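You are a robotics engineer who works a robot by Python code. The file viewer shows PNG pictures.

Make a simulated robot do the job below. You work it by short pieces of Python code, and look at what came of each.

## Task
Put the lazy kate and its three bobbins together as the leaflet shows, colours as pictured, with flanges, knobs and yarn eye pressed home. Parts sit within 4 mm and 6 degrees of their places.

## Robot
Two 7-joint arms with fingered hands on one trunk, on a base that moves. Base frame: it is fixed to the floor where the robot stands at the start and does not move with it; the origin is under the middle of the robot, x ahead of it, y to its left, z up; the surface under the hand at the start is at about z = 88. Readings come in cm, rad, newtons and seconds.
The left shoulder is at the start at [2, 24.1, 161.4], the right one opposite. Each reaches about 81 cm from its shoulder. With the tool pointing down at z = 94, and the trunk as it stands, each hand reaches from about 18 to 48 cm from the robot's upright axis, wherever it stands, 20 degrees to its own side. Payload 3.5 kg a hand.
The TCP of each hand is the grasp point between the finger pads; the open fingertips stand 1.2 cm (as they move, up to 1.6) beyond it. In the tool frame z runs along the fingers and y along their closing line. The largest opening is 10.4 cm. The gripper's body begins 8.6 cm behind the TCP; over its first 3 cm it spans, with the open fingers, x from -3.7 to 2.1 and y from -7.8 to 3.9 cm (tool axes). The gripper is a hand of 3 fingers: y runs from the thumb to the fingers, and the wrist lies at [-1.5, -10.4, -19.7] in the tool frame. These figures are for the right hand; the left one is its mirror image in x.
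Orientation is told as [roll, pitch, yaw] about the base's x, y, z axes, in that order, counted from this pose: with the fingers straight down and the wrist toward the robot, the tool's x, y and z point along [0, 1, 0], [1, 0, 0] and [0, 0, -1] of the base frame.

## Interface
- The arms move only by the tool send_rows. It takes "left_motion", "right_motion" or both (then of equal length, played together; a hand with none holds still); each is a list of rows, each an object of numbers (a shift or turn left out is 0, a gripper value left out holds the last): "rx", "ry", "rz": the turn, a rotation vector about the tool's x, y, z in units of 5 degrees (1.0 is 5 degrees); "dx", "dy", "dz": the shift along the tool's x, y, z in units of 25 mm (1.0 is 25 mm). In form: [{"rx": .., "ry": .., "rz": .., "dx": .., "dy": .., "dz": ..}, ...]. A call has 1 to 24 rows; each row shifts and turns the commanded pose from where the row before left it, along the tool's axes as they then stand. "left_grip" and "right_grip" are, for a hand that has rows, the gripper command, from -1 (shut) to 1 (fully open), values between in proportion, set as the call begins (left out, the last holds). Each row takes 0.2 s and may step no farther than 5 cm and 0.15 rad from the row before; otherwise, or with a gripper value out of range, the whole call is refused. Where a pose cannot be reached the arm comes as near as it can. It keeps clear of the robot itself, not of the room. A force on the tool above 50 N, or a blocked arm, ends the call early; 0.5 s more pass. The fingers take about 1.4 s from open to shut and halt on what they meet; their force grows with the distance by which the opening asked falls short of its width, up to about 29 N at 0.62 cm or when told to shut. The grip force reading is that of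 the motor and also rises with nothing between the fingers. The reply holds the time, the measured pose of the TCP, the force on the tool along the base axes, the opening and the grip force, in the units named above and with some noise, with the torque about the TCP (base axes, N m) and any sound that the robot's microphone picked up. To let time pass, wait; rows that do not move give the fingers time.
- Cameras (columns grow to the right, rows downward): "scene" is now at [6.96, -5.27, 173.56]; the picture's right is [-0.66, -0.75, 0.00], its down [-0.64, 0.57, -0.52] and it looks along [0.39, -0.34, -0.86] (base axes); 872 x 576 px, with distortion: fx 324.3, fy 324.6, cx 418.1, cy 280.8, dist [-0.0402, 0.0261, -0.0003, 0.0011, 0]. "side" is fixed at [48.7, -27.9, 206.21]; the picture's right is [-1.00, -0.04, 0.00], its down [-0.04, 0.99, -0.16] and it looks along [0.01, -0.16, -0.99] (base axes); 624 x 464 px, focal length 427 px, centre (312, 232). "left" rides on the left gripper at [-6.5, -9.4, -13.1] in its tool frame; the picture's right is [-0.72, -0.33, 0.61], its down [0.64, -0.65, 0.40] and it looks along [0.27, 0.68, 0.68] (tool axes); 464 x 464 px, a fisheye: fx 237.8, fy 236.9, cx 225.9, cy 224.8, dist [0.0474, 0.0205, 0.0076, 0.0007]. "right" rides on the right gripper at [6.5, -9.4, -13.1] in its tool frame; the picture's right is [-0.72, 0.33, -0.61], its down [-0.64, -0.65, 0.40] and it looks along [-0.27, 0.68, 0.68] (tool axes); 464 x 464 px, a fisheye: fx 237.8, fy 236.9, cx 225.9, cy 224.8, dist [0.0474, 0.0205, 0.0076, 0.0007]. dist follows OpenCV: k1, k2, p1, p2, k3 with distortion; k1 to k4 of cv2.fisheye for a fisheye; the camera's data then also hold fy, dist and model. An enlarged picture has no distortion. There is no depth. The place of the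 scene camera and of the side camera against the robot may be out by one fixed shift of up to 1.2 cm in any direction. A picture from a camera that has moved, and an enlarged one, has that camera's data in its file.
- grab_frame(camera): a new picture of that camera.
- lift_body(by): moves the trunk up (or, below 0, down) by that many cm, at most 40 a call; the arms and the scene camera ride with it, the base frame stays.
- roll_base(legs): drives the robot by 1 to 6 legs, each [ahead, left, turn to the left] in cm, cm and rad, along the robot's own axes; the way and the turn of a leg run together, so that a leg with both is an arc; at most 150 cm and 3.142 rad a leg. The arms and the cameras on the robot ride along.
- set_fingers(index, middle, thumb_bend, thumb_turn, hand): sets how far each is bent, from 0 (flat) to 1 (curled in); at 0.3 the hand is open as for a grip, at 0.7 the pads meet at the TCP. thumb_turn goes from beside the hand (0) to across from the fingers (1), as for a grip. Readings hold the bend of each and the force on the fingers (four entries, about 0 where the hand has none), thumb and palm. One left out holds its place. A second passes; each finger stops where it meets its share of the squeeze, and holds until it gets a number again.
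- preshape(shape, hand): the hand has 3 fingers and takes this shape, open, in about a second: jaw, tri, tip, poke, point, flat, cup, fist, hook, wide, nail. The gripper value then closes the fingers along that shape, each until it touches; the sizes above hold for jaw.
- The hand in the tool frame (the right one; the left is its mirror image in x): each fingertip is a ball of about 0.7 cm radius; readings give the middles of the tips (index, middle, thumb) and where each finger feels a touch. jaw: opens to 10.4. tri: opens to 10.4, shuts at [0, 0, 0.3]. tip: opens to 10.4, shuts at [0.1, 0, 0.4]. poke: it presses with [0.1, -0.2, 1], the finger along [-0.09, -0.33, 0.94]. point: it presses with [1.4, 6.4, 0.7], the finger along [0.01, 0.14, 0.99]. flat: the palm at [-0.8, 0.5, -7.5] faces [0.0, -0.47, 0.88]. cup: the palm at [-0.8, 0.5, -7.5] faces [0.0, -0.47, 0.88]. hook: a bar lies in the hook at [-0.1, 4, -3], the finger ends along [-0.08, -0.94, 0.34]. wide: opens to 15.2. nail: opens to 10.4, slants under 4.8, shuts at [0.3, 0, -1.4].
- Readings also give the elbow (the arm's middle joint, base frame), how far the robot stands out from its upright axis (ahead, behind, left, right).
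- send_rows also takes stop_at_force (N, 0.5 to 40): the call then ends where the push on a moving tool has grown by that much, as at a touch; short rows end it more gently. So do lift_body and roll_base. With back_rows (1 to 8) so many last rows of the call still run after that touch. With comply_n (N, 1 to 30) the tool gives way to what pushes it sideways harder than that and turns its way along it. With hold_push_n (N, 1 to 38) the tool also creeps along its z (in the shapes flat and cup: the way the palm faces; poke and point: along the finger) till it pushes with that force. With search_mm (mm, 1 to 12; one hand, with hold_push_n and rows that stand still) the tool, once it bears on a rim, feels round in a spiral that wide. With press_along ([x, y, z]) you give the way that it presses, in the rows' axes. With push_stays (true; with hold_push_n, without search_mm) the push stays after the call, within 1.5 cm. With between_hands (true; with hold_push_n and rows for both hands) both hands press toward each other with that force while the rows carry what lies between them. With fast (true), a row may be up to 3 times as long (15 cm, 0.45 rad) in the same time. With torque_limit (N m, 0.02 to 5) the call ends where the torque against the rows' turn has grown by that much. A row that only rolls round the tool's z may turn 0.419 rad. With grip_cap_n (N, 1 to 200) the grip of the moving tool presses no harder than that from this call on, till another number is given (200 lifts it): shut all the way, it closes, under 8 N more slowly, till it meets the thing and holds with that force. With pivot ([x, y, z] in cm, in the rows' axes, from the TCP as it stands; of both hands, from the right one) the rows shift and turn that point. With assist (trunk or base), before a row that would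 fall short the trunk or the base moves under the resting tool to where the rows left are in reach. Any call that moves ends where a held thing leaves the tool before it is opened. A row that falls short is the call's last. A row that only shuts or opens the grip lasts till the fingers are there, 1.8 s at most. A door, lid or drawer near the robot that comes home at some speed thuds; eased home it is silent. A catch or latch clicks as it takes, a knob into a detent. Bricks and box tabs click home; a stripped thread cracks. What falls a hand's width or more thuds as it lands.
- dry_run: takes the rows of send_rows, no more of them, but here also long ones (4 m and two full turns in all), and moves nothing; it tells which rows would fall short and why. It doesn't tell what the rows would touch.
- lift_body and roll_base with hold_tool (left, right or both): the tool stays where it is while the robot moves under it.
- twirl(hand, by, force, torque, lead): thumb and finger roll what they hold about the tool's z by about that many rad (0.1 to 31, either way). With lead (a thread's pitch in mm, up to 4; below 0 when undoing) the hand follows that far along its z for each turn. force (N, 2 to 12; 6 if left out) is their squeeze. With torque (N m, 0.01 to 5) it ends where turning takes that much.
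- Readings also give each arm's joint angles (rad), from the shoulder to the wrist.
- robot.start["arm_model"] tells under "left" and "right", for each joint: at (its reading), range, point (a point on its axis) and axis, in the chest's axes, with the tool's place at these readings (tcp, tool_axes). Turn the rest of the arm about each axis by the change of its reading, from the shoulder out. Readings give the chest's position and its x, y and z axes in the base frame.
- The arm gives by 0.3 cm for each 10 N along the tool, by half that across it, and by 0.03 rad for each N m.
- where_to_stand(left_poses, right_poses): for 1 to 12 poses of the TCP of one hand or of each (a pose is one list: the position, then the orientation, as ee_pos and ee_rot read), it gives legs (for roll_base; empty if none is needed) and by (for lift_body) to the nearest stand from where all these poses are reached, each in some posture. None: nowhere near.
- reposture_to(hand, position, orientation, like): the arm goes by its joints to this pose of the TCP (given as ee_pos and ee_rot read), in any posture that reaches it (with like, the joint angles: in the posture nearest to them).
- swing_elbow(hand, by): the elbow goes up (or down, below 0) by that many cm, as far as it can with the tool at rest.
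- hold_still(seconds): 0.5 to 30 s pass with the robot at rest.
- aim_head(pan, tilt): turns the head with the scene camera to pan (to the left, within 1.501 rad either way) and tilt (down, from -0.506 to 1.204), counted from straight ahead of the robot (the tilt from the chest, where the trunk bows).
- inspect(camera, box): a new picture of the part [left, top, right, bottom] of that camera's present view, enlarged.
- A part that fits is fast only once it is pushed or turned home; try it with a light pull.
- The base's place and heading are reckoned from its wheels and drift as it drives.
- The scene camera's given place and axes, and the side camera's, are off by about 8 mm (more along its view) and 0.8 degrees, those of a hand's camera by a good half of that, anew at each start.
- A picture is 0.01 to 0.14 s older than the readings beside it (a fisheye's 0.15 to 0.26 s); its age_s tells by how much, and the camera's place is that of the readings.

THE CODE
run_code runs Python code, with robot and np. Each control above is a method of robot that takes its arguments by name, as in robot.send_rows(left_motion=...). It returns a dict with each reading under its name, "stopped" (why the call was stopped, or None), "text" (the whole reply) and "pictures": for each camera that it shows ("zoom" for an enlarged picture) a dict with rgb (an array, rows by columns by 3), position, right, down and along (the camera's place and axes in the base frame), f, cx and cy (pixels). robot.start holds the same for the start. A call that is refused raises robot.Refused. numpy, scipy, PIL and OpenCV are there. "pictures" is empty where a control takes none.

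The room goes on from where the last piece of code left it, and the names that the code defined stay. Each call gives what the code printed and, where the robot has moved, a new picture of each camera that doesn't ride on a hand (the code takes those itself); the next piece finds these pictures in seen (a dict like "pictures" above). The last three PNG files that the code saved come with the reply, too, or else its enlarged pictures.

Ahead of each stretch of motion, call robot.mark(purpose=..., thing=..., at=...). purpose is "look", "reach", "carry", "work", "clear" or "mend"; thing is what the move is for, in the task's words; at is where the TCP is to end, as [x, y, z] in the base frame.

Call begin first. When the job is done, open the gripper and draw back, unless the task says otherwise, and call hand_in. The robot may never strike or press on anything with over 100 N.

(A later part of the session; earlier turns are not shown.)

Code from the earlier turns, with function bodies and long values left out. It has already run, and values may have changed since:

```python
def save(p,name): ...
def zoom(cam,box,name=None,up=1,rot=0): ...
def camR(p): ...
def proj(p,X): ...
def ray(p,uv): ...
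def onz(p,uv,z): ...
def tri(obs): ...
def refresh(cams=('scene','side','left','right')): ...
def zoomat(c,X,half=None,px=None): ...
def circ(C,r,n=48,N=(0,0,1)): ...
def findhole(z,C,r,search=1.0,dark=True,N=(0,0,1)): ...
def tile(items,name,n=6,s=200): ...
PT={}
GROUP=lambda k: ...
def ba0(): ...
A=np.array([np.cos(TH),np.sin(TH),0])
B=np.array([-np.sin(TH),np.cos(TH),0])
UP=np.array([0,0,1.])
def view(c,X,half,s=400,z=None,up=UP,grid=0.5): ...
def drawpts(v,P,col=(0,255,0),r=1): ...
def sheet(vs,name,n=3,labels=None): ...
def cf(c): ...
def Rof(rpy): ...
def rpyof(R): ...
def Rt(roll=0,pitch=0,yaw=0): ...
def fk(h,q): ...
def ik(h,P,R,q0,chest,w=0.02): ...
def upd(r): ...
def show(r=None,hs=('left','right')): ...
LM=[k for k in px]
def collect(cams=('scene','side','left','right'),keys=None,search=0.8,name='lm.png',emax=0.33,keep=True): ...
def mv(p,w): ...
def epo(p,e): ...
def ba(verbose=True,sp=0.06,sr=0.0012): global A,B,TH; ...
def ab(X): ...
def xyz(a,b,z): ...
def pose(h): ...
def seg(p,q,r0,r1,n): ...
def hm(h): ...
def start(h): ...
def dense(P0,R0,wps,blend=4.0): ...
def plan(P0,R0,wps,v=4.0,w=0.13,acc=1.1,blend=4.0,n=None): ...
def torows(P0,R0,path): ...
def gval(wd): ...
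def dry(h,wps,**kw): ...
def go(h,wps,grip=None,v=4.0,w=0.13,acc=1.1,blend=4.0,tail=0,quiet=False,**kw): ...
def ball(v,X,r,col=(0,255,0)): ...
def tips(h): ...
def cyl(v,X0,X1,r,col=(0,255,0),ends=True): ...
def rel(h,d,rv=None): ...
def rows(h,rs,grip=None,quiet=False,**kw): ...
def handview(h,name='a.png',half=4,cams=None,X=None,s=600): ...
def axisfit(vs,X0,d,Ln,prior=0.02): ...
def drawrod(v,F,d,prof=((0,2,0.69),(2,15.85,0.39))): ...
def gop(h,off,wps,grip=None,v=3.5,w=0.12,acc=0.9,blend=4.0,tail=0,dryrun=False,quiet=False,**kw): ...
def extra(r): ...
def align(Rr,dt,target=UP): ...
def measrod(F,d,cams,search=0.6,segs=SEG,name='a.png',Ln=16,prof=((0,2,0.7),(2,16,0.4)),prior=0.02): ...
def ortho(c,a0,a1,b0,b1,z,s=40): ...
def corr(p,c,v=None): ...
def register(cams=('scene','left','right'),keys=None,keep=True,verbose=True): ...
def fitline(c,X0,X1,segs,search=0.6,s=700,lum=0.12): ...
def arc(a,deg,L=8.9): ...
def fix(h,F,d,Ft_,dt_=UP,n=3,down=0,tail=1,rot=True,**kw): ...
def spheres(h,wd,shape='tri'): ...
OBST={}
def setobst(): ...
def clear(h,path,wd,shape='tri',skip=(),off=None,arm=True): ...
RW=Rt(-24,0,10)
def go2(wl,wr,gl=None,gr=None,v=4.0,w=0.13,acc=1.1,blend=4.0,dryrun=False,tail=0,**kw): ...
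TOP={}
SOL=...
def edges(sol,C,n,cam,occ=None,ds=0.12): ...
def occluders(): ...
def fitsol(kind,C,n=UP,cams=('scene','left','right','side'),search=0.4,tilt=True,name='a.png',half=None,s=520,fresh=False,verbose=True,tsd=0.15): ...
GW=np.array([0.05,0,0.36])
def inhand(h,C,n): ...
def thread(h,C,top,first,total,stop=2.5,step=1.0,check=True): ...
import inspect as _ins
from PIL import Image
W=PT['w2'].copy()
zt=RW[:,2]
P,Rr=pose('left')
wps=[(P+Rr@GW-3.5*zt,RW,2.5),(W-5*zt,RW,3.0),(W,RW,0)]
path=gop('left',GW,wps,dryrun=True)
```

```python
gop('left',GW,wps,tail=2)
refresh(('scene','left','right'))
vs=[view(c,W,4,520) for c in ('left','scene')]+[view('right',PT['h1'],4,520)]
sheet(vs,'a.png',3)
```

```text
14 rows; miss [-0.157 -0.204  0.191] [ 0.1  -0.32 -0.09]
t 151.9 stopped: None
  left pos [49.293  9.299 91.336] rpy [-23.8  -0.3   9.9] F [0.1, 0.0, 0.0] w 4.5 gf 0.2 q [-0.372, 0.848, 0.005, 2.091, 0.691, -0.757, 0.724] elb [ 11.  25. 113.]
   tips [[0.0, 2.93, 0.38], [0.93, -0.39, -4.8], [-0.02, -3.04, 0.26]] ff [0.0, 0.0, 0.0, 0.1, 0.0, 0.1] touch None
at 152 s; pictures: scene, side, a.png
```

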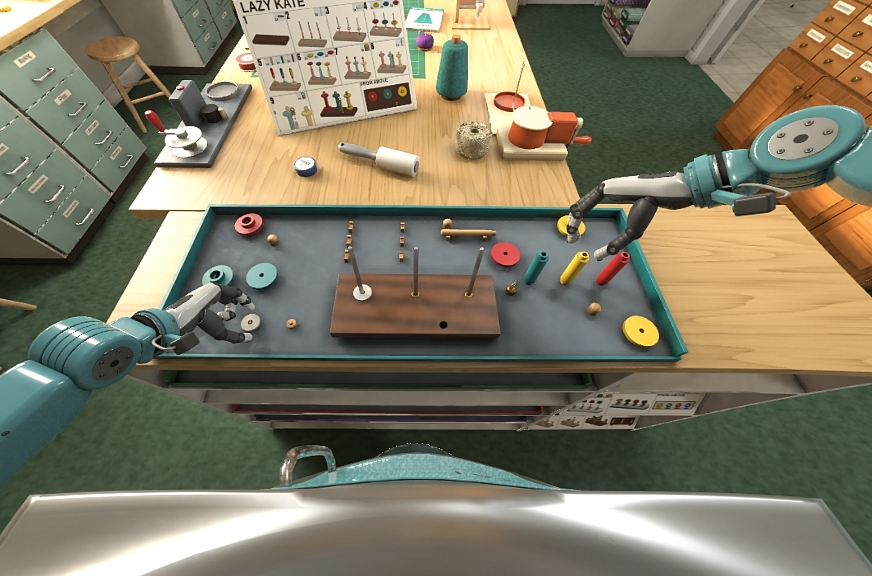

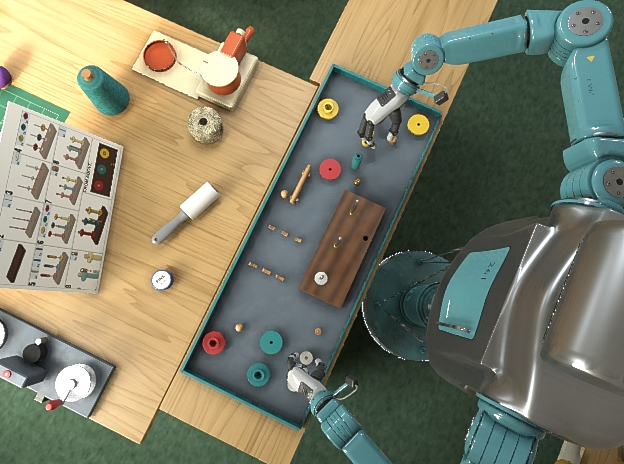

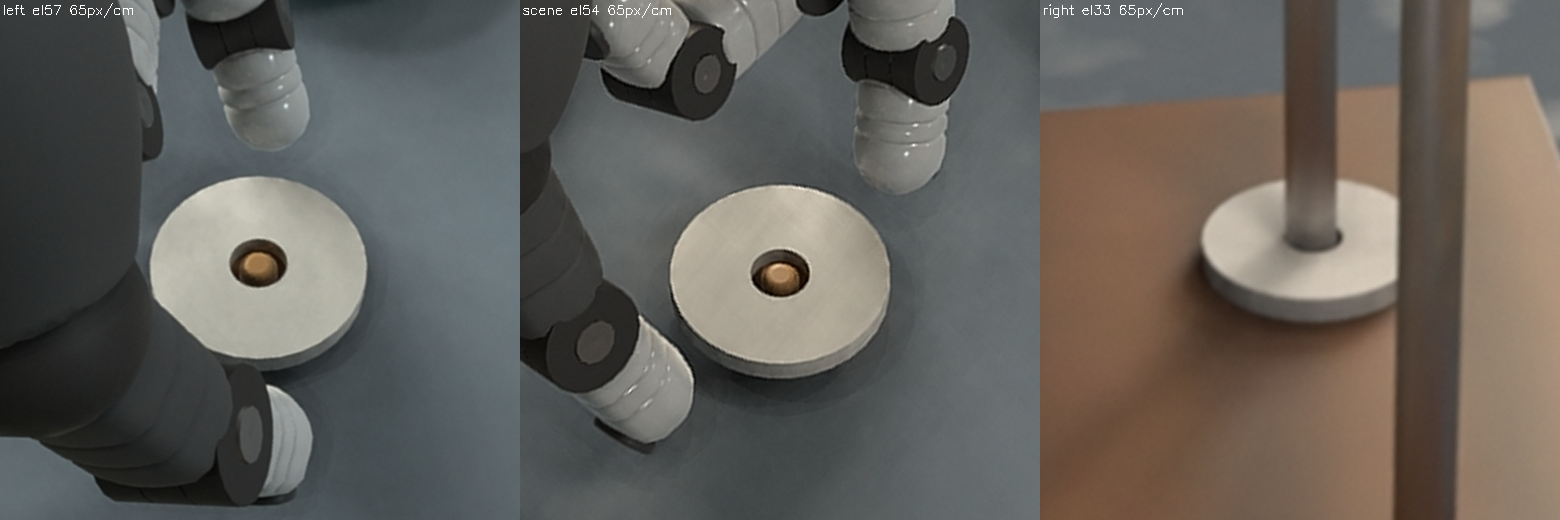

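```python
print(GW, ab(W), ab(path[-1][0]), ab(path[-1][0]+path[-1][1]@GW))
print([ab(t) for t in tips('left')])
```

```text
[0.05 0.   0.36] [49.467  9.404 90.796] [49.45   9.503 91.146] [49.467  9.404 90.796]
[array([52.207,  9.654, 91.004]), array([48.408, 11.977, 95.349]), array([46.321,  8.654, 91.092])]
at 152 s; pictures: none, as the robot has not moved
```

```python
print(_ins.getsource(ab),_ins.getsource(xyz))
W=xyz(*ab(PT['w2'])[:2],90.25)
gop('left',GW,[(W,RW,0)],tail=1)
print([ab(t) for t in tips('left')])
```

```text
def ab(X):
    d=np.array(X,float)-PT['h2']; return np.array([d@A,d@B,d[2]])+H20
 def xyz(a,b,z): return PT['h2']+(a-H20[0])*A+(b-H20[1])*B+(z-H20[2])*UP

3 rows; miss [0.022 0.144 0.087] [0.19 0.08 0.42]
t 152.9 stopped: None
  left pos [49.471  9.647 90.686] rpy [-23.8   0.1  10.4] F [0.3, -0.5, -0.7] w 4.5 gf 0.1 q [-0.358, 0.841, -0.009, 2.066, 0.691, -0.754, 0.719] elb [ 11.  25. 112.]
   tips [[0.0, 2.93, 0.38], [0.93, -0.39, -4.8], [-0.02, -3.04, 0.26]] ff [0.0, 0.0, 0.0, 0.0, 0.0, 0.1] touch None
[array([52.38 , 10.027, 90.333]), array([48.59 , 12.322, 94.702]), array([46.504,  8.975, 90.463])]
at 153 s; pictures: scene, side
```

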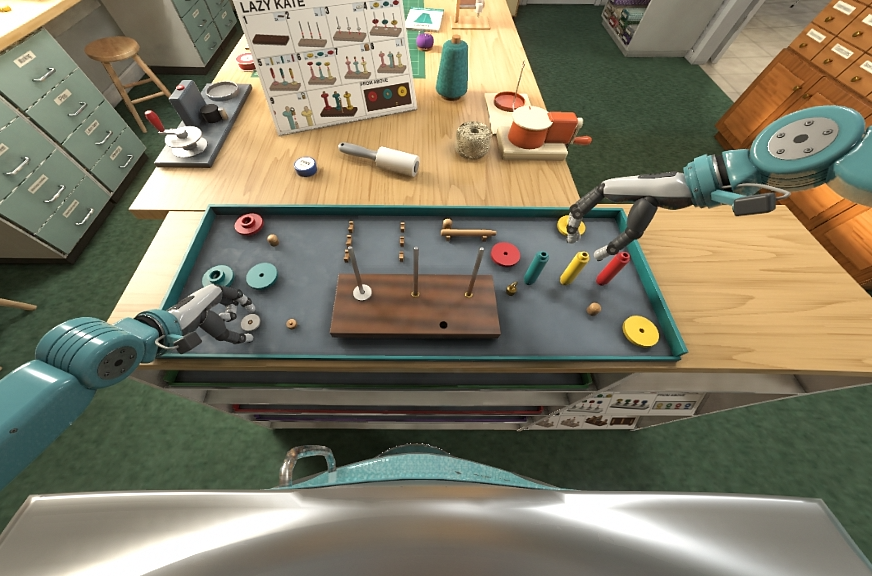

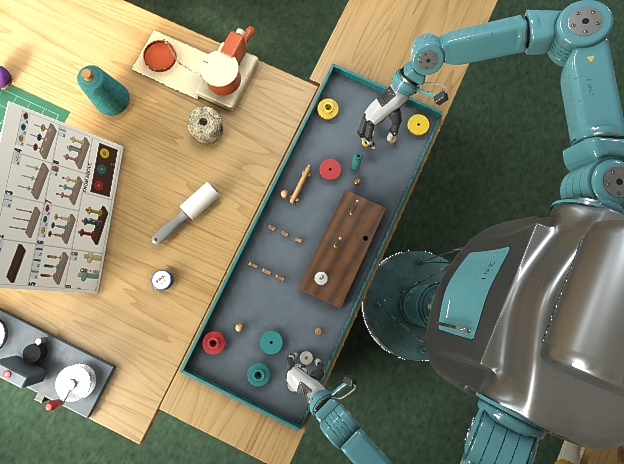

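```python
def pinch(h,off,X,cap=5,n=7,wd=-1):
    P,Rr=pose(h); e=X-(P+Rr@np.array(off,float)); print('err',e@np.c_[A,B,UP])
    e=e*0.8 if np.linalg.norm(e)>0.06 else 0*e
    return rows(h,[rel(h,e)]+[{}]*(n-1),grip=wd,grip_cap_n=cap)
pinch('left',GW,W)
register(('scene','left'))
C,n,vs=fitsol('washer',PT['w2'],cams=('scene','left'))
Ct,nt=inhand('left',C,n); print(Ct,nt)
```

```text
err [-0.022 -0.145 -0.087]
t 154.8 stopped: None
  left pos [49.51   9.555 90.456] rpy [-23.8   0.1  10.4] F [0.1, -0.6, 0.6] w 2.76 gf 4.2 q [-0.356, 0.838, -0.012, 2.065, 0.686, -0.754, 0.719] elb [ 11.  25. 112.]
   tips [[0.03, 1.92, 0.44], [0.8, -0.44, -5.22], [-0.13, -1.82, 0.33]] ff [4.0, 0.1, 0.1, 0.0, 3.8, 0.0] tq [-0.03, 0.01, 0.03]
reg ['scene:7 e0.010 s0.03', 'left:2 e0.003 s0.17']
washer C [49.322  9.471 90.53 ] tilt deg [1.2 0.7] score 0.379 [('scene', 137), ('left', 103)]
[-0.074 -0.201 -0.047] [-0.396  0.021 -0.918]
at 155 s; pictures: scene, side, a.png
```

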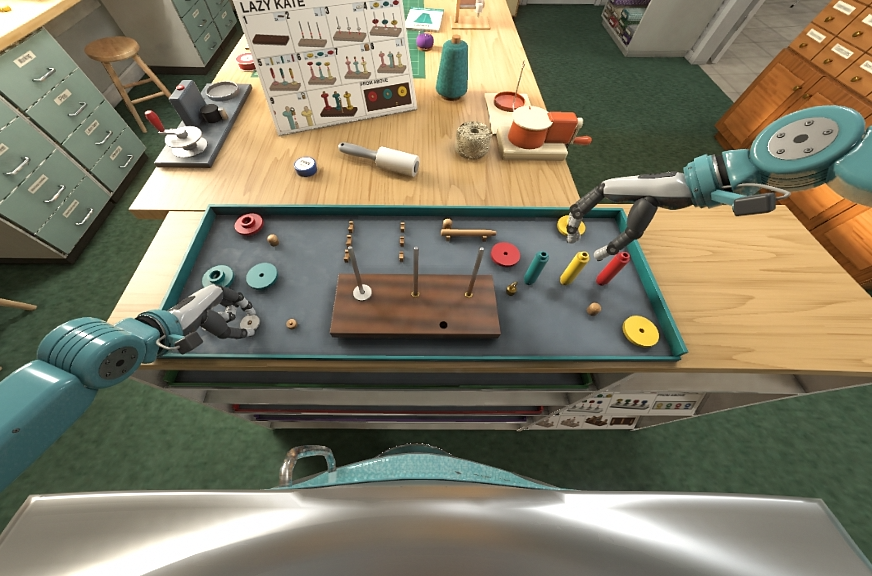

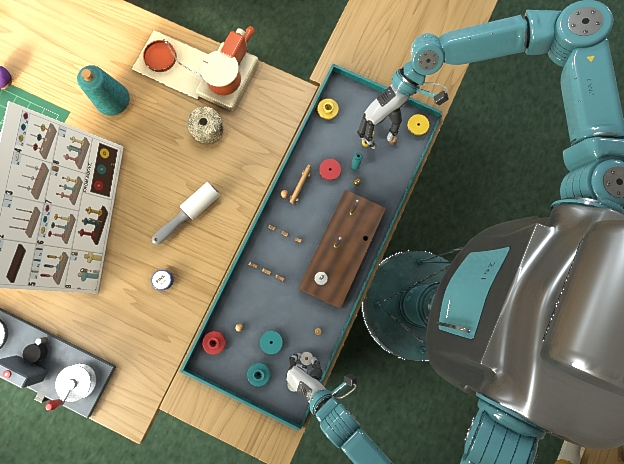

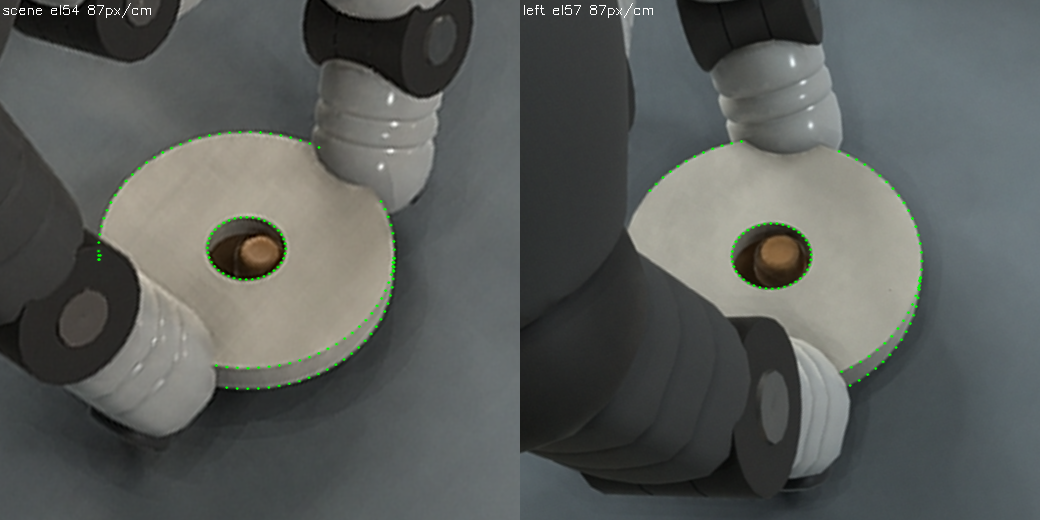

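```python
def carrywps(h,Ct,nt,top,Rg,hover=1.0,lift=3,zt=109.0,side=3.0):
    P,Rr=pose(h); C0=P+Rr@Ct; Rf=align(Rg,nt)
    a0=ab(C0); a1=ab(top); sg=np.sign(a0[1]-a1[1])
    return Rf,a0,a1,sg
Rf=align(RW,nt); top=TOP['h2']; print(rpyof(Rf) if False else '', ab(top))
P,Rr=pose('left'); C0=P+Rr@Ct
wps=[(C0+3.5*UP,Rr,2.5),(xyz(53.5,-4,110.5),Rf,8),(top+3.6*UP+1.5*B,Rf,3.0),(top+1.0*UP,Rf,0)]
path=gop('left',Ct,wps,dryrun=True); clear('left',path,2.8,'tip'); print([ab(p[0]).round(1).tolist() for p in path])
for hk in ('h2','h3'):
    desc=[(TOP[hk]-x*UP-Rf@Ct,Rf) for x in np.linspace(0,12.7,14)]
    clear('left',desc,2.8,'tip'); clear('left',desc[-1:],4.5,'tip')
```

```text
[ 54.743 -21.128 106.14 ]
16 rows every row is in reach
clearance {'floor': (0.82, 0, 28), 'rod2': (0.93, 15, 28), 'rod1': (3.24, 10, 14)}
[[49.5, 9.6, 91.0], [49.5, 9.5, 92.4], [49.7, 8.9, 94.6], [50.3, 6.9, 97.2], [51.0, 4.8, 99.8], [51.7, 2.6, 102.5], [52.3, 0.4, 105.1], [53.0, -2.1, 107.4], [53.5, -5.1, 109.0], [54.0, -8.5, 109.9], [54.3, -11.9, 110.0], [54.6, -15.4, 109.9], [54.8, -18.4, 109.6], [54.9, -20.2, 108.5], [54.9, -20.9, 107.4], [54.9, -21.0, 107.1]]
clearance {'board': (0.11, 13, 28), 'rod2': (0.83, 13, 28), 'rod1': (2.18, 13, 5), 'floor': (3.15, 13, 28)}
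clearance {'board': (0.09, 0, 28), 'rod2': (1.58, 0, 23), 'rod1': (2.18, 0, 5), 'floor': (3.13, 0, 28)}
clearance {'board': (0.11, 13, 28), 'rod3': (0.82, 0, 28), 'rod2': (2.18, 13, 5), 'floor': (3.15, 13, 28)}
clearance {'board': (0.09, 0, 28), 'rod3': (1.59, 0, 23), 'rod2': (2.18, 0, 5), 'floor': (3.13, 0, 28)}
at 155 s; pictures: scene, side
```

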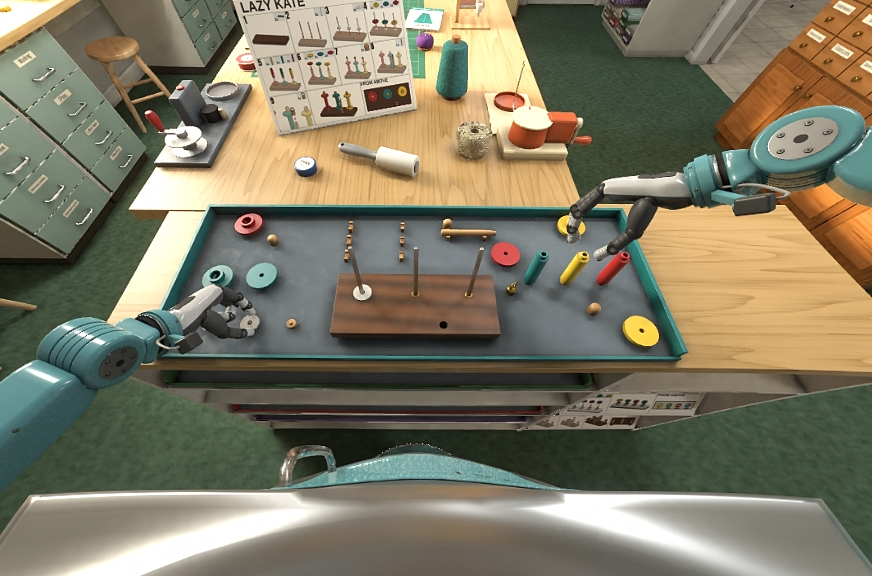

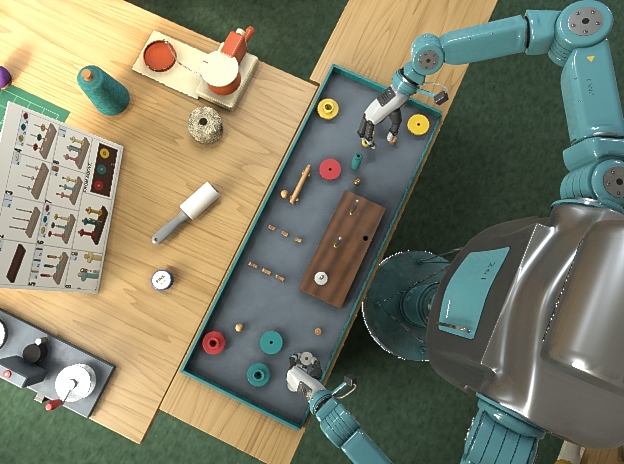

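```python
robot.mark(purpose='carry',thing='second washer',at=list(xyz(54.8,-21.0,93.4)))
gop('left',Ct,wps,tail=3)
register(('scene','left','right'))
P,Rr=pose('left')
C,n,vs=fitsol('washer',P+Rr@Ct,Rr@nt,cams=('scene','left','right'))
print('off',ab(C)-ab(top))
```

```text
19 rows; miss [-0.175 -0.128  0.145] [-0.38 -0.11 -0.21]
t 158.7 stopped: None
  left pos [ 54.759 -21.173 107.216] rpy [-23.7  -1.4   9.8] F [-0.3, 0.2, -0.5] w 2.76 gf 4.8 q [0.634, 0.223, -0.855, 2.201, 0.15, -1.756, 1.309] elb [ 34.   7. 108.]
   tips [[0.03, 1.93, 0.34], [0.81, -0.32, -5.78], [-0.01, -1.9, 0.3]] ff [3.8, 0.0, 0.0, 0.0, 3.7, 0.1] touch [[-0.06, 1.43, 0.39], None, [0.01, -1.58, 0.3]]
reg ['scene:6 e0.008 s0.03', 'left:5 e0.018 s0.12', 'right:4 e0.004 s0.10']
washer C [ 54.53  -21.168 107.177] tilt deg [-0.6 -0.1] score 0.245 [('left', 100), ('right', 129)]
off [-0.213 -0.04   1.037]
at 159 s; pictures: scene, side, a.png
```

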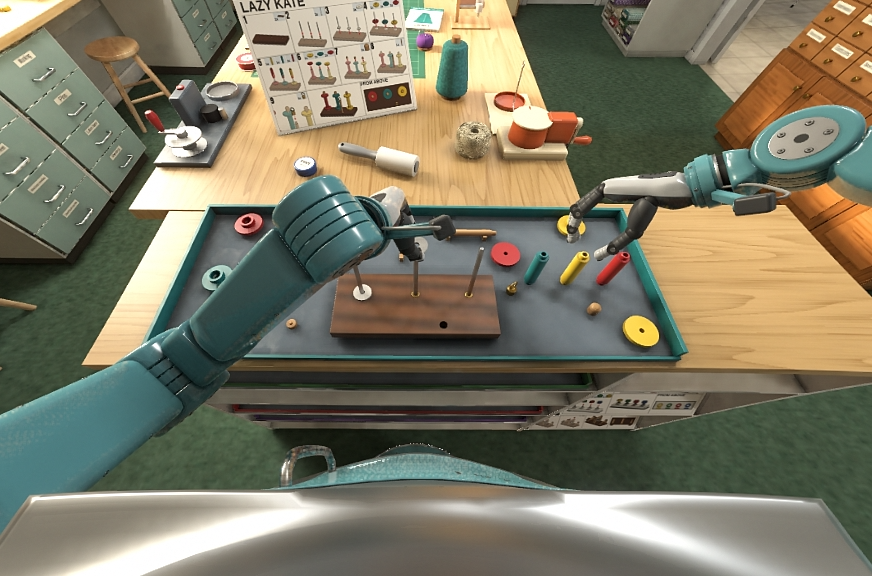

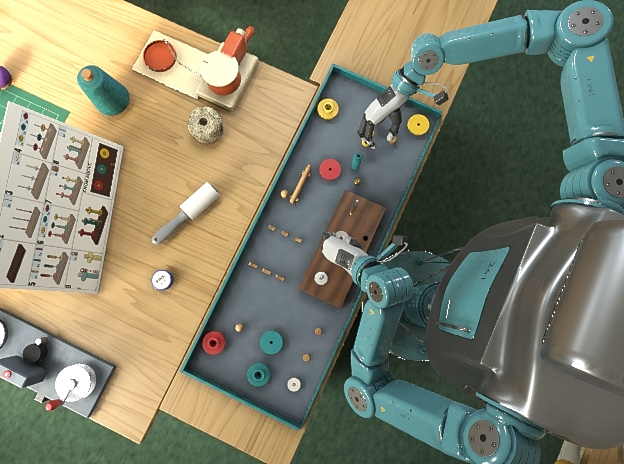

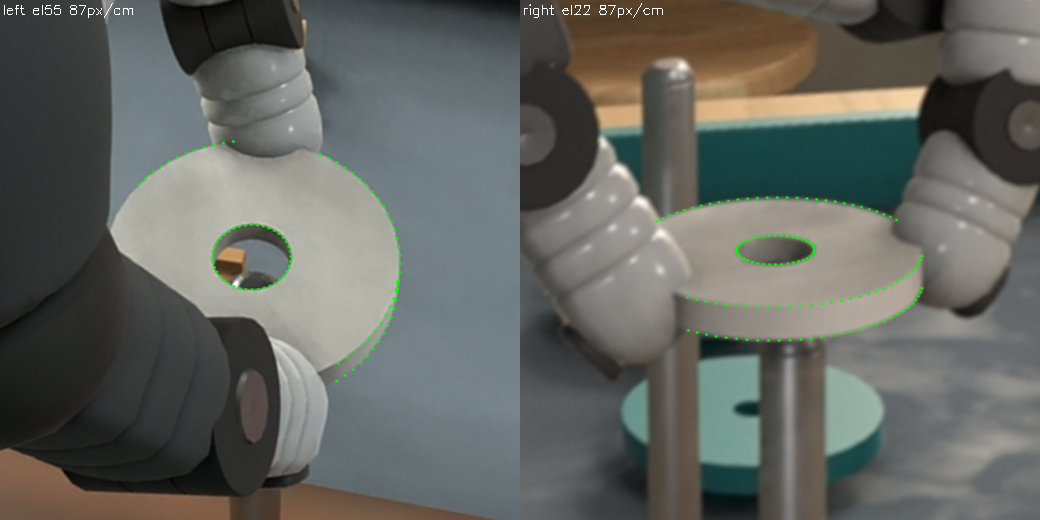

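```python
r=thread('left',C,top,[0.35,0.3,0.3,0.4],ab(C)[2]-93.4,stop=3)
refresh(('left','right','scene'))
X=pose('left')[0]
sheet([view(c,X,4,520) for c in ('left','right')],'a.png',2)
```

```text
t 165.2 stopped: None
  left pos [ 55.157 -21.036  93.446] rpy [-23.6  -1.3   9.8] F [-0.8, 0.5, 0.3] w 2.69 gf 5.1 q [0.415, 0.312, -0.955, 1.951, -0.028, -1.304, 1.363] elb [ 29.  10. 105.]
   tips [[0.03, 1.93, 0.34], [0.81, -0.32, -5.78], [-0.02, -1.86, 0.39]] ff [3.7, 0.0, 0.1, 0.0, 4.1, 0.0] tq [0.02, 0.01, 0.02]
at 165 s; pictures: scene, side, a.png
```

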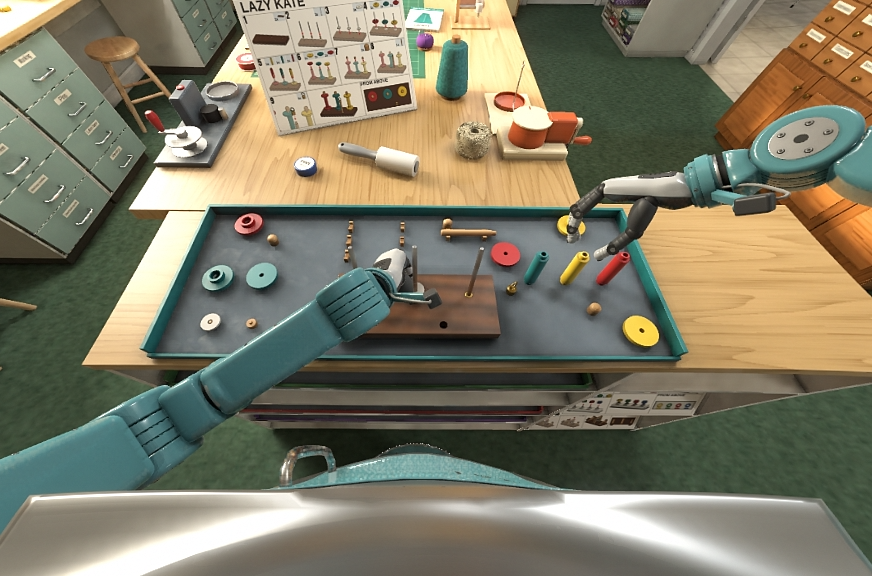

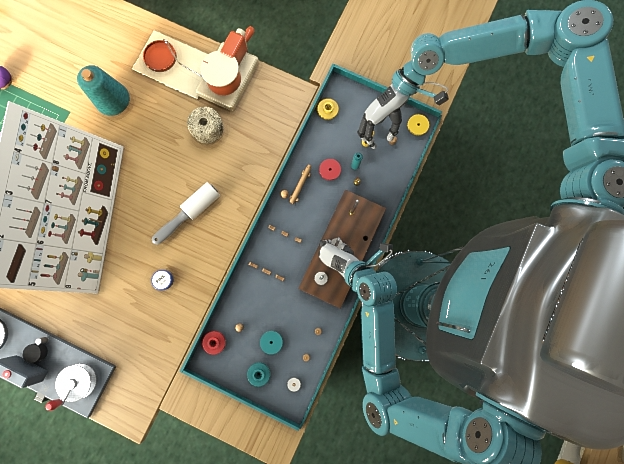

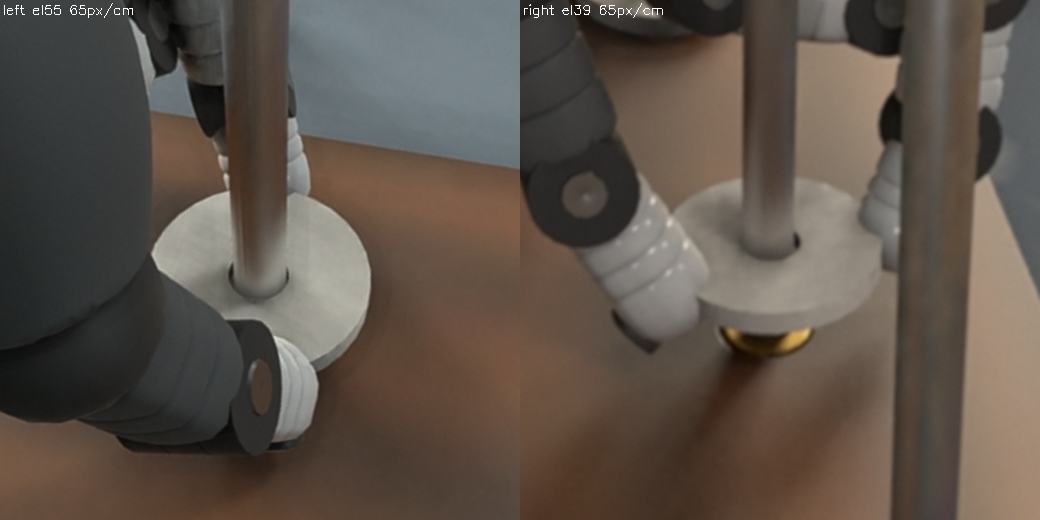

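```python
W=xyz(*ab(PT['w3'])[:2],90.25); zt=RW[:,2]
P,Rr=pose('left'); G0=P+Rr@GW
for wps in ([(G0+2.2*B+2.0*UP,Rr,1.5),(G0+2.8*B+3*UP-7.5*A,RW,3),(xyz(46.5,-5,97),RW,6),(W-5*zt,RW,3.0),(W,RW,0)],
            [(G0+2.2*B+3.5*UP,Rr,1.5),(G0+3*B+7*UP-8*A,RW,4),(W-6*zt,RW,4.0),(W,RW,0)]):
    path=gop('left',GW,wps,dryrun=True); clear('left',path,4.5,'tip'); print([ab(p[0]).round(1).tolist() for p in path])
```

```text
19 rows every row is in reach
clearance {'rod1': (0.14, 2, 6), 'floor': (0.43, 18, 28), 'board': (0.51, 0, 28), 'rod2': (1.4, 0, 28)}
[[55.2, -20.7, 93.8], [55.1, -19.6, 94.7], [53.6, -18.7, 95.7], [50.5, -18.5, 96.1], [47.8, -16.8, 96.5], [47.3, -13.6, 96.8], [47.0, -10.3, 97.0], [46.8, -7.0, 97.1], [46.8, -3.7, 97.1], [47.0, -0.3, 96.9], [47.3, 3.0, 96.6], [47.7, 6.2, 96.3], [48.1, 9.5, 96.0], [48.4, 12.8, 95.7], [48.8, 16.1, 95.4], [49.2, 18.3, 93.9], [49.3, 17.6, 92.0], [49.4, 17.1, 90.9], [49.5, 17.0, 90.6]]
20 rows every row is in reach
clearance {'rod1': (0.2, 2, 5), 'floor': (0.43, 19, 28), 'board': (0.59, 0, 28), 'rod2': (1.41, 0, 28)}
[[55.2, -20.8, 93.9], [55.2, -20.0, 95.0], [54.8, -19.0, 96.8], [52.1, -18.5, 98.3], [49.2, -18.0, 99.5], [47.4, -15.4, 100.1], [47.5, -12.2, 99.8], [47.6, -8.9, 99.4], [47.8, -5.6, 99.0], [47.9, -2.4, 98.6], [48.1, 0.9, 98.2], [48.3, 4.2, 97.9], [48.4, 7.4, 97.5], [48.6, 10.7, 97.1], [48.8, 14.0, 96.7], [48.9, 17.2, 96.1], [49.2, 18.4, 93.9], [49.3, 17.6, 92.0], [49.4, 17.1, 90.9], [49.5, 17.0, 90.6]]
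at 165 s; pictures: scene, side
```

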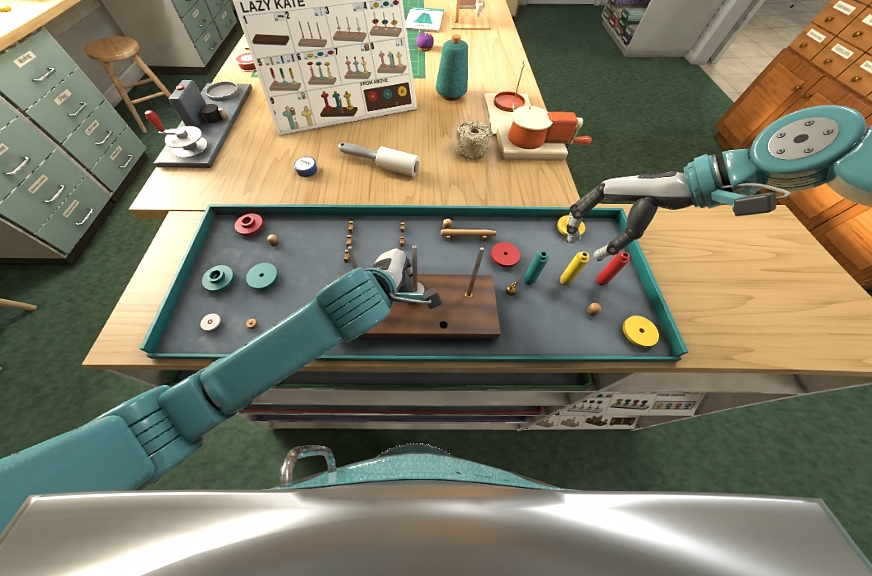

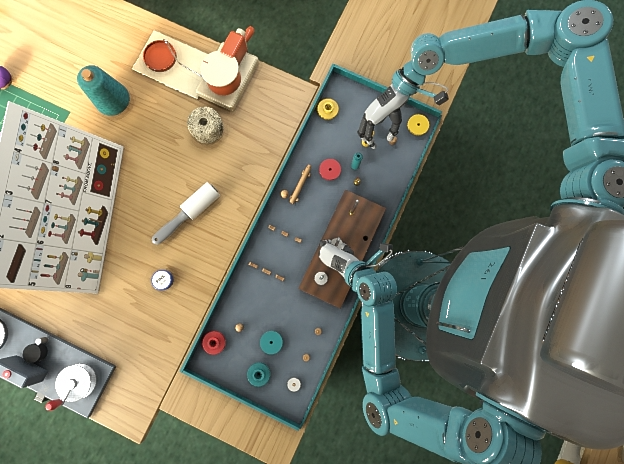

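```python
for wps in ([(G0+1.0*B+4.5*UP,Rr,3),(G0+2.8*B+8.5*UP-1*A,RW,2),(G0+3.5*B+9*UP-8*A,RW,4),(W-6*zt,RW,4.0),(W,RW,0)],
            [(G0+1.2*B+8*UP,Rr,3),(G0+3.5*B+15.5*UP,RW,4),(xyz(53,-6,109),RW,6),(W-6*zt,RW,4.0),(W,RW,0)],
            [(G0+2.2*B+7*UP,Rr,2),(G0+3.5*B+9*UP-8*A,RW,4),(W-6*zt,RW,4.0),(W,RW,0)]):
    path=gop('left',GW,wps,dryrun=True); clear('left',path,4.5,'tip'); print([ab(p[0]).round(1).tolist() for p in path])
```

```text
20 rows every row is in reach
clearance {'floor': (0.43, 19, 28), 'board': (0.69, 0, 28), 'rod1': (1.05, 3, 6), 'rod2': (1.4, 1, 28)}
[[55.2, -20.9, 94.0], [55.2, -20.6, 95.4], [55.1, -20.0, 97.6], [54.5, -18.9, 100.6], [51.8, -18.0, 102.1], [48.5, -17.0, 102.2], [47.4, -13.9, 101.8], [47.5, -10.5, 101.2], [47.7, -7.0, 100.6], [47.9, -3.6, 100.0], [48.0, -0.2, 99.5], [48.2, 3.3, 98.9], [48.4, 6.7, 98.3], [48.6, 10.1, 97.7], [48.7, 13.5, 97.1], [48.9, 16.9, 96.4], [49.2, 18.4, 94.1], [49.3, 17.7, 92.1], [49.4, 17.2, 90.9], [49.5, 17.0, 90.6]]
22 rows every row is in reach
clearance {'floor': (0.43, 21, 28), 'board': (0.67, 0, 28), 'rod2': (1.4, 2, 28), 'rod1': (1.49, 2, 5)}
[[55.2, -21.0, 94.0], [55.2, -20.8, 95.3], [55.2, -20.4, 97.5], [55.2, -19.9, 100.5], [55.2, -19.1, 103.8], [55.1, -17.9, 106.8], [54.7, -15.4, 108.8], [54.1, -12.1, 109.1], [53.5, -8.9, 109.1], [53.0, -5.6, 108.5], [52.5, -2.5, 107.5], [52.0, 0.4, 106.0], [51.5, 3.3, 104.5], [51.1, 6.3, 103.0], [50.6, 9.2, 101.4], [50.2, 12.1, 99.9], [49.7, 15.0, 98.4], [49.3, 17.7, 96.6], [49.2, 18.4, 93.9], [49.3, 17.6, 92.0], [49.4, 17.1, 90.9], [49.5, 17.0, 90.6]]
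20 rows every row is in reach
clearance {'floor': (0.43, 19, 28), 'board': (0.67, 0, 28), 'rod1': (0.84, 2, 5), 'rod2': (1.4, 1, 28)}
[[55.2, -20.9, 94.0], [55.2, -20.5, 95.3], [55.2, -19.8, 97.5], [54.4, -18.8, 100.4], [51.2, -18.2, 101.4], [48.2, -16.8, 102.0], [47.4, -13.5, 101.8], [47.5, -10.1, 101.2], [47.7, -6.7, 100.6], [47.9, -3.4, 100.0], [48.1, 0.0, 99.4], [48.2, 3.4, 98.8], [48.4, 6.8, 98.2], [48.6, 10.2, 97.7], [48.7, 13.6, 97.1], [48.9, 17.0, 96.3], [49.2, 18.4, 94.0], [49.3, 17.7, 92.1], [49.4, 17.2, 90.9], [49.5, 17.0, 90.6]]
at 165 s; pictures: scene, side
```

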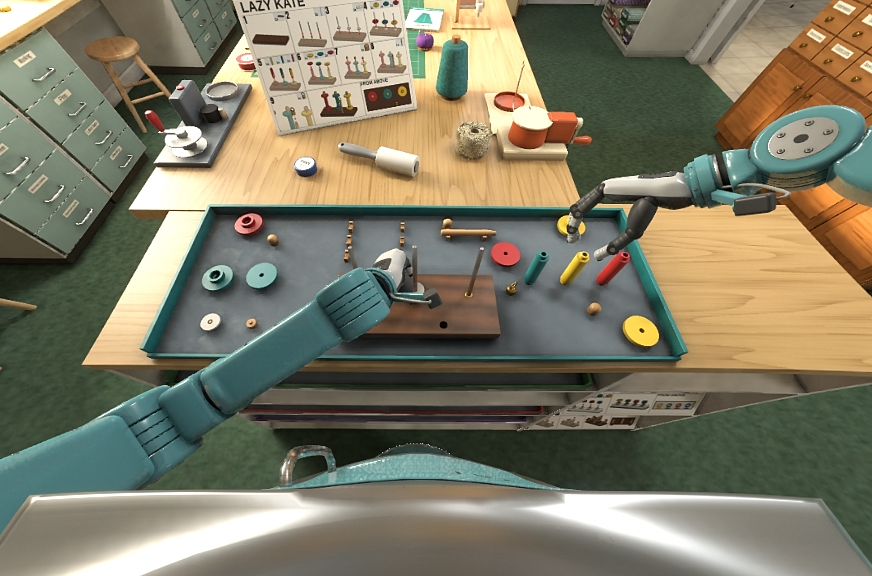

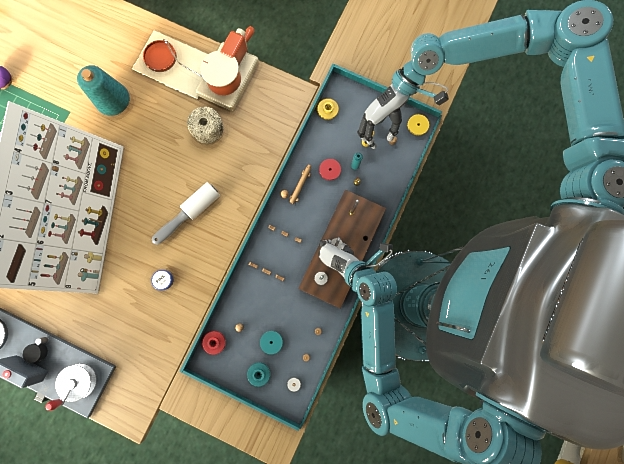

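```python
LM.remove('w3')
robot.mark(purpose='clear',thing='second washer',at=list(pose('left')[0]))
rows('left',[{},{}],grip=gval(4.5),quiet=True)
robot.mark(purpose='reach',thing='third washer',at=list(W))
wps=[(G0+0.8*B+8*UP,Rr,3),(G0+3.5*B+15.5*UP,RW,4),(xyz(53,-6,109),RW,6),(W-6*zt,RW,4.0),(W,RW,0)]
gop('left',GW,wps,tail=2)
print([ab(t) for t in tips('left')])
refresh(('scene','left','right'))
sheet([view(c,W,4,520) for c in ('left','scene')]+[view('right',PT['h2'],4,520)],'a.png',3)
```

```text
24 rows; miss [-0.114  0.306 -0.053] [ 0.16  0.2  -0.15]
t 171.7 stopped: None
  left pos [49.338 17.317 90.546] rpy [-23.9   0.2   9.9] F [0.0, 0.4, -0.3] w 4.53 gf 0.0 q [-0.449, 0.939, 0.15, 1.892, 1.068, -0.639, 0.398] elb [ 11.  27. 115.]
   tips [[0.06, 2.88, 0.32], [0.92, -0.44, -4.77], [0.12, -3.04, 0.33]] ff [0.1, 0.1, 0.0, 0.1, 0.0, 0.1] touch None
[array([52.187, 17.737, 90.218]), array([48.445, 19.976, 94.537]), array([46.346, 16.772, 90.208])]
at 172 s; pictures: scene, side, a.png
```

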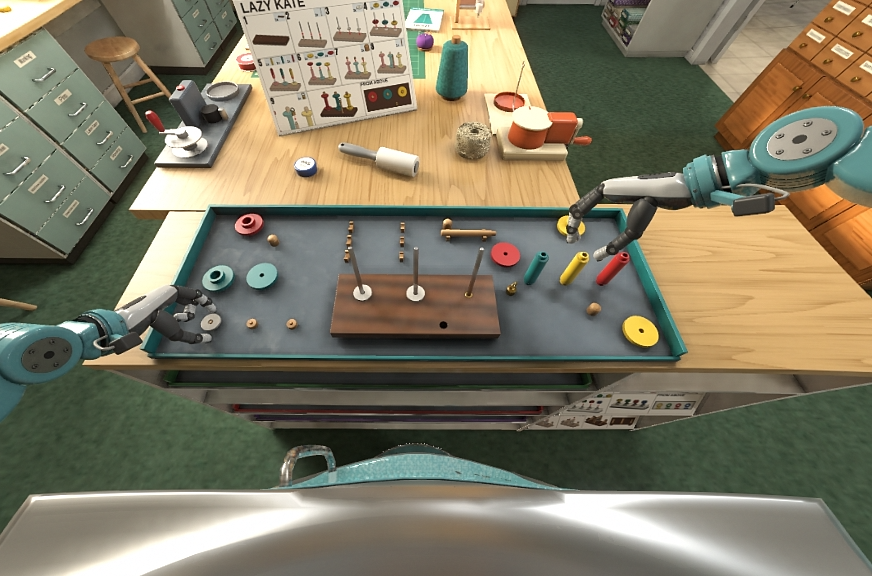

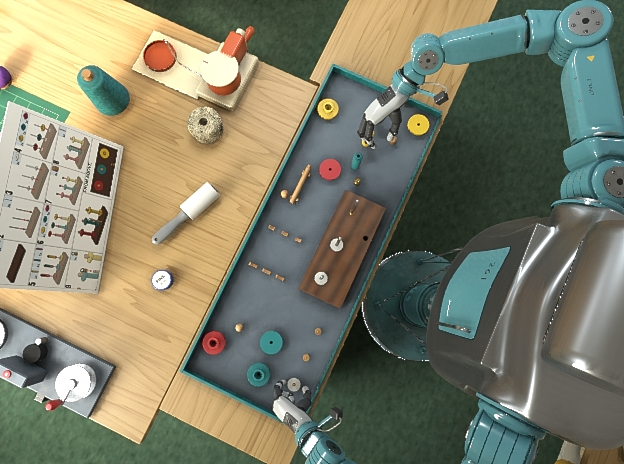

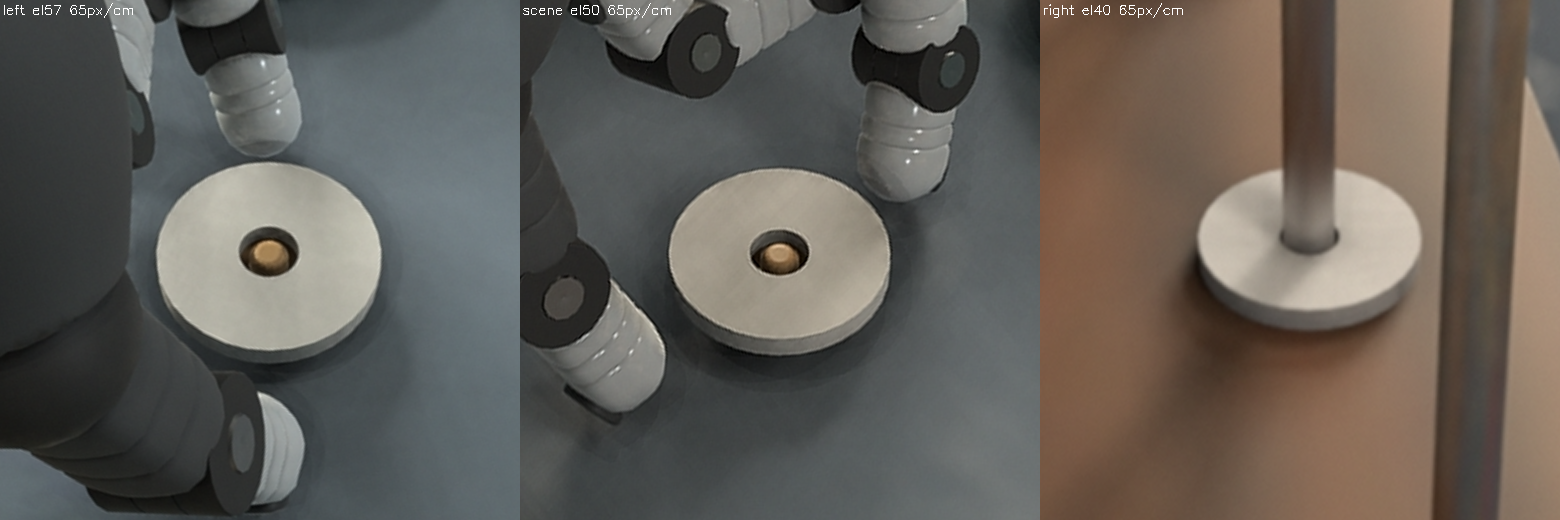

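```python
pinch('left',GW,W)
register(('scene','left'))
C,n,vs=fitsol('washer',PT['w3'],cams=('scene','left'))
Ct,nt=inhand('left',C,n); print(Ct,nt)
Rf=align(RW,nt); top=TOP['h3']
P,Rr=pose('left'); C0=P+Rr@Ct
wps=[(C0+3.5*UP,Rr,2.5),(xyz(53.0,-3,111),Rf,9),(top+3.8*UP+1.5*B,Rf,3.0),(top+1.0*UP,Rf,0)]
path=gop('left',Ct,wps,dryrun=True); clear('left',path,2.8,'tip'); print([ab(p[0]).round(1).tolist() for p in path])
```

```text
err [ 0.116 -0.307  0.053]
t 173.6 stopped: None
  left pos [49.587 16.782 90.746] rpy [-23.9   0.1   9.9] F [0.1, 0.7, 0.4] w 2.61 gf 4.5 q [-0.44, 0.935, 0.145, 1.899, 1.052, -0.648, 0.412] elb [ 11.  27. 115.]
   tips [[0.02, 2.26, 0.44], [0.94, -0.45, -5.37], [-0.08, -2.07, 0.28]] ff [4.6, 0.1, 0.1, 0.0, 4.8, 0.0] tq [-0.04, 0.01, 0.02]
reg ['scene:7 e0.005 s0.02', 'left:1 e0.000 s0.03']
washer C [49.55  16.938 90.468] tilt deg [ 0.4 -0.1] score 0.31 [('scene', 141), ('left', 100)]
[ 0.259 -0.009  0.189] [-0.408  0.005 -0.913]
21 rows every row is in reach
clearance {'floor': (1.1, 0, 28), 'rod3': (1.28, 20, 28), 'rod2': (3.75, 15, 14), 'rod1': (3.95, 12, 14)}
[[49.6, 16.8, 91.3], [49.6, 16.8, 92.7], [49.7, 15.9, 94.8], [50.1, 13.7, 96.9], [50.6, 11.1, 99.1], [51.0, 8.5, 101.3], [51.5, 6.0, 103.5], [51.9, 3.4, 105.7], [52.3, 0.6, 107.7], [52.7, -2.4, 109.2], [53.1, -5.6, 110.3], [53.4, -8.9, 110.8], [53.6, -12.3, 110.9], [53.9, -15.7, 110.8], [54.1, -19.1, 110.6], [54.3, -22.5, 110.5], [54.5, -25.9, 110.4], [54.7, -28.9, 110.0], [54.8, -30.5, 108.8], [54.8, -31.1, 107.7], [54.8, -31.3, 107.4]]
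at 174 s; pictures: scene, side, a.png
```

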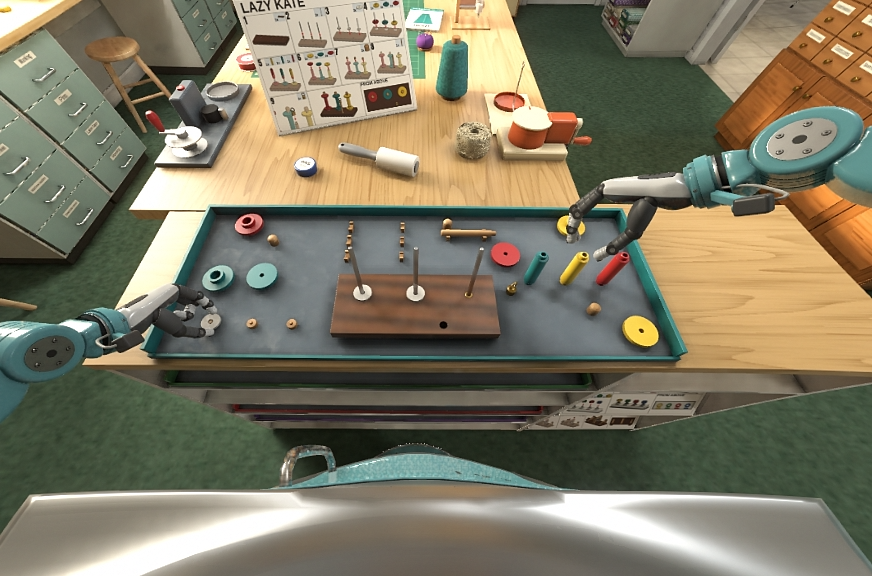

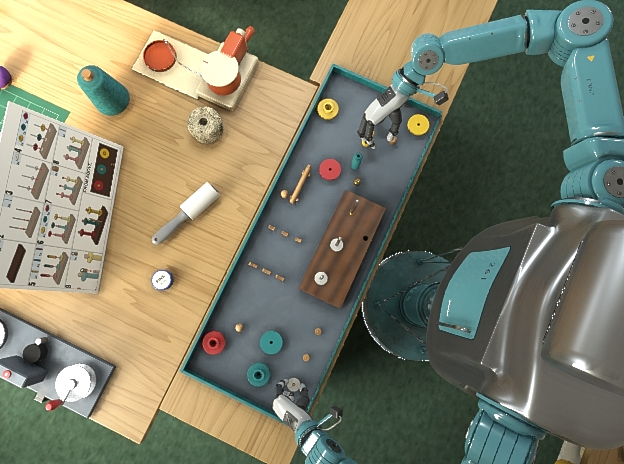

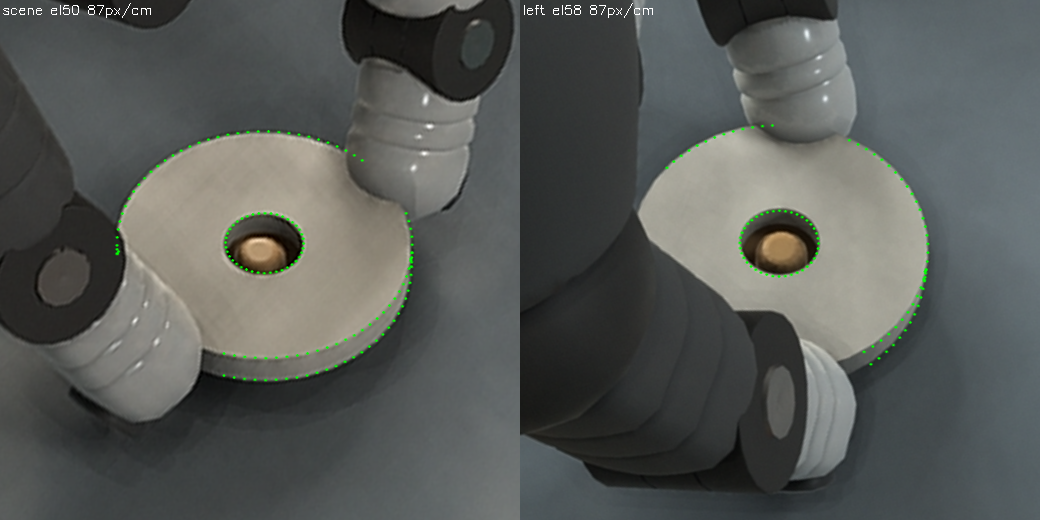

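```python
desc=[(TOP['h3']-x*UP-Rf@Ct,Rf) for x in np.linspace(0,12.7,14)]
clear('left',desc,2.8,'tip')
robot.mark(purpose='carry',thing='third washer',at=list(xyz(54.8,-31.2,93.6)))
gop('left',Ct,wps,tail=3)
register(('scene','left','right'))
P,Rr=pose('left')
C,n,vs=fitsol('washer',P+Rr@Ct,Rr@nt,cams=('scene','left','right'))
print('off',ab(C)-ab(top))
r=upd(robot.grab_frame(camera='scene')); print(r['text'][:600])
```

```text
clearance {'board': (0.49, 13, 28), 'rod3': (1.03, 13, 14), 'rod2': (2.28, 10, 5), 'floor': (3.53, 13, 28)}
24 rows; miss [-0.034 -0.029 -0.172] [-0.26  0.11  0.08]
t 178.5 stopped: None
  left pos [ 54.749 -31.316 107.246] rpy [-24.4  -0.2  10.1] F [-0.6, -0.5, -0.2] w 2.79 gf 5.3 q [0.942, 0.065, -1.19, 1.93, 0.243, -1.714, 1.669] elb [ 41.   2. 113.]
   tips [[0.02, 2.26, 0.44], [0.9, -0.36, -5.7], [-0.08, -2.07, 0.28]] ff [4.3, 0.1, 0.0, 0.0, 4.4, 0.0] touch [[-0.12, 1.67, 0.4], None, [0.05, -1.5, 0.27]]
reg ['scene:6 e0.008 s0.02', 'left:4 e0.002 s0.18', 'right:4 e0.004 s0.11']
washer C [ 54.816 -31.252 107.016] tilt deg [0.8 0.2] score 0.244 [('left', 103), ('right', 142)]
off [ 0.068 -0.12   0.876]
taken
at 179 s; pictures: scene, side, a.png
```

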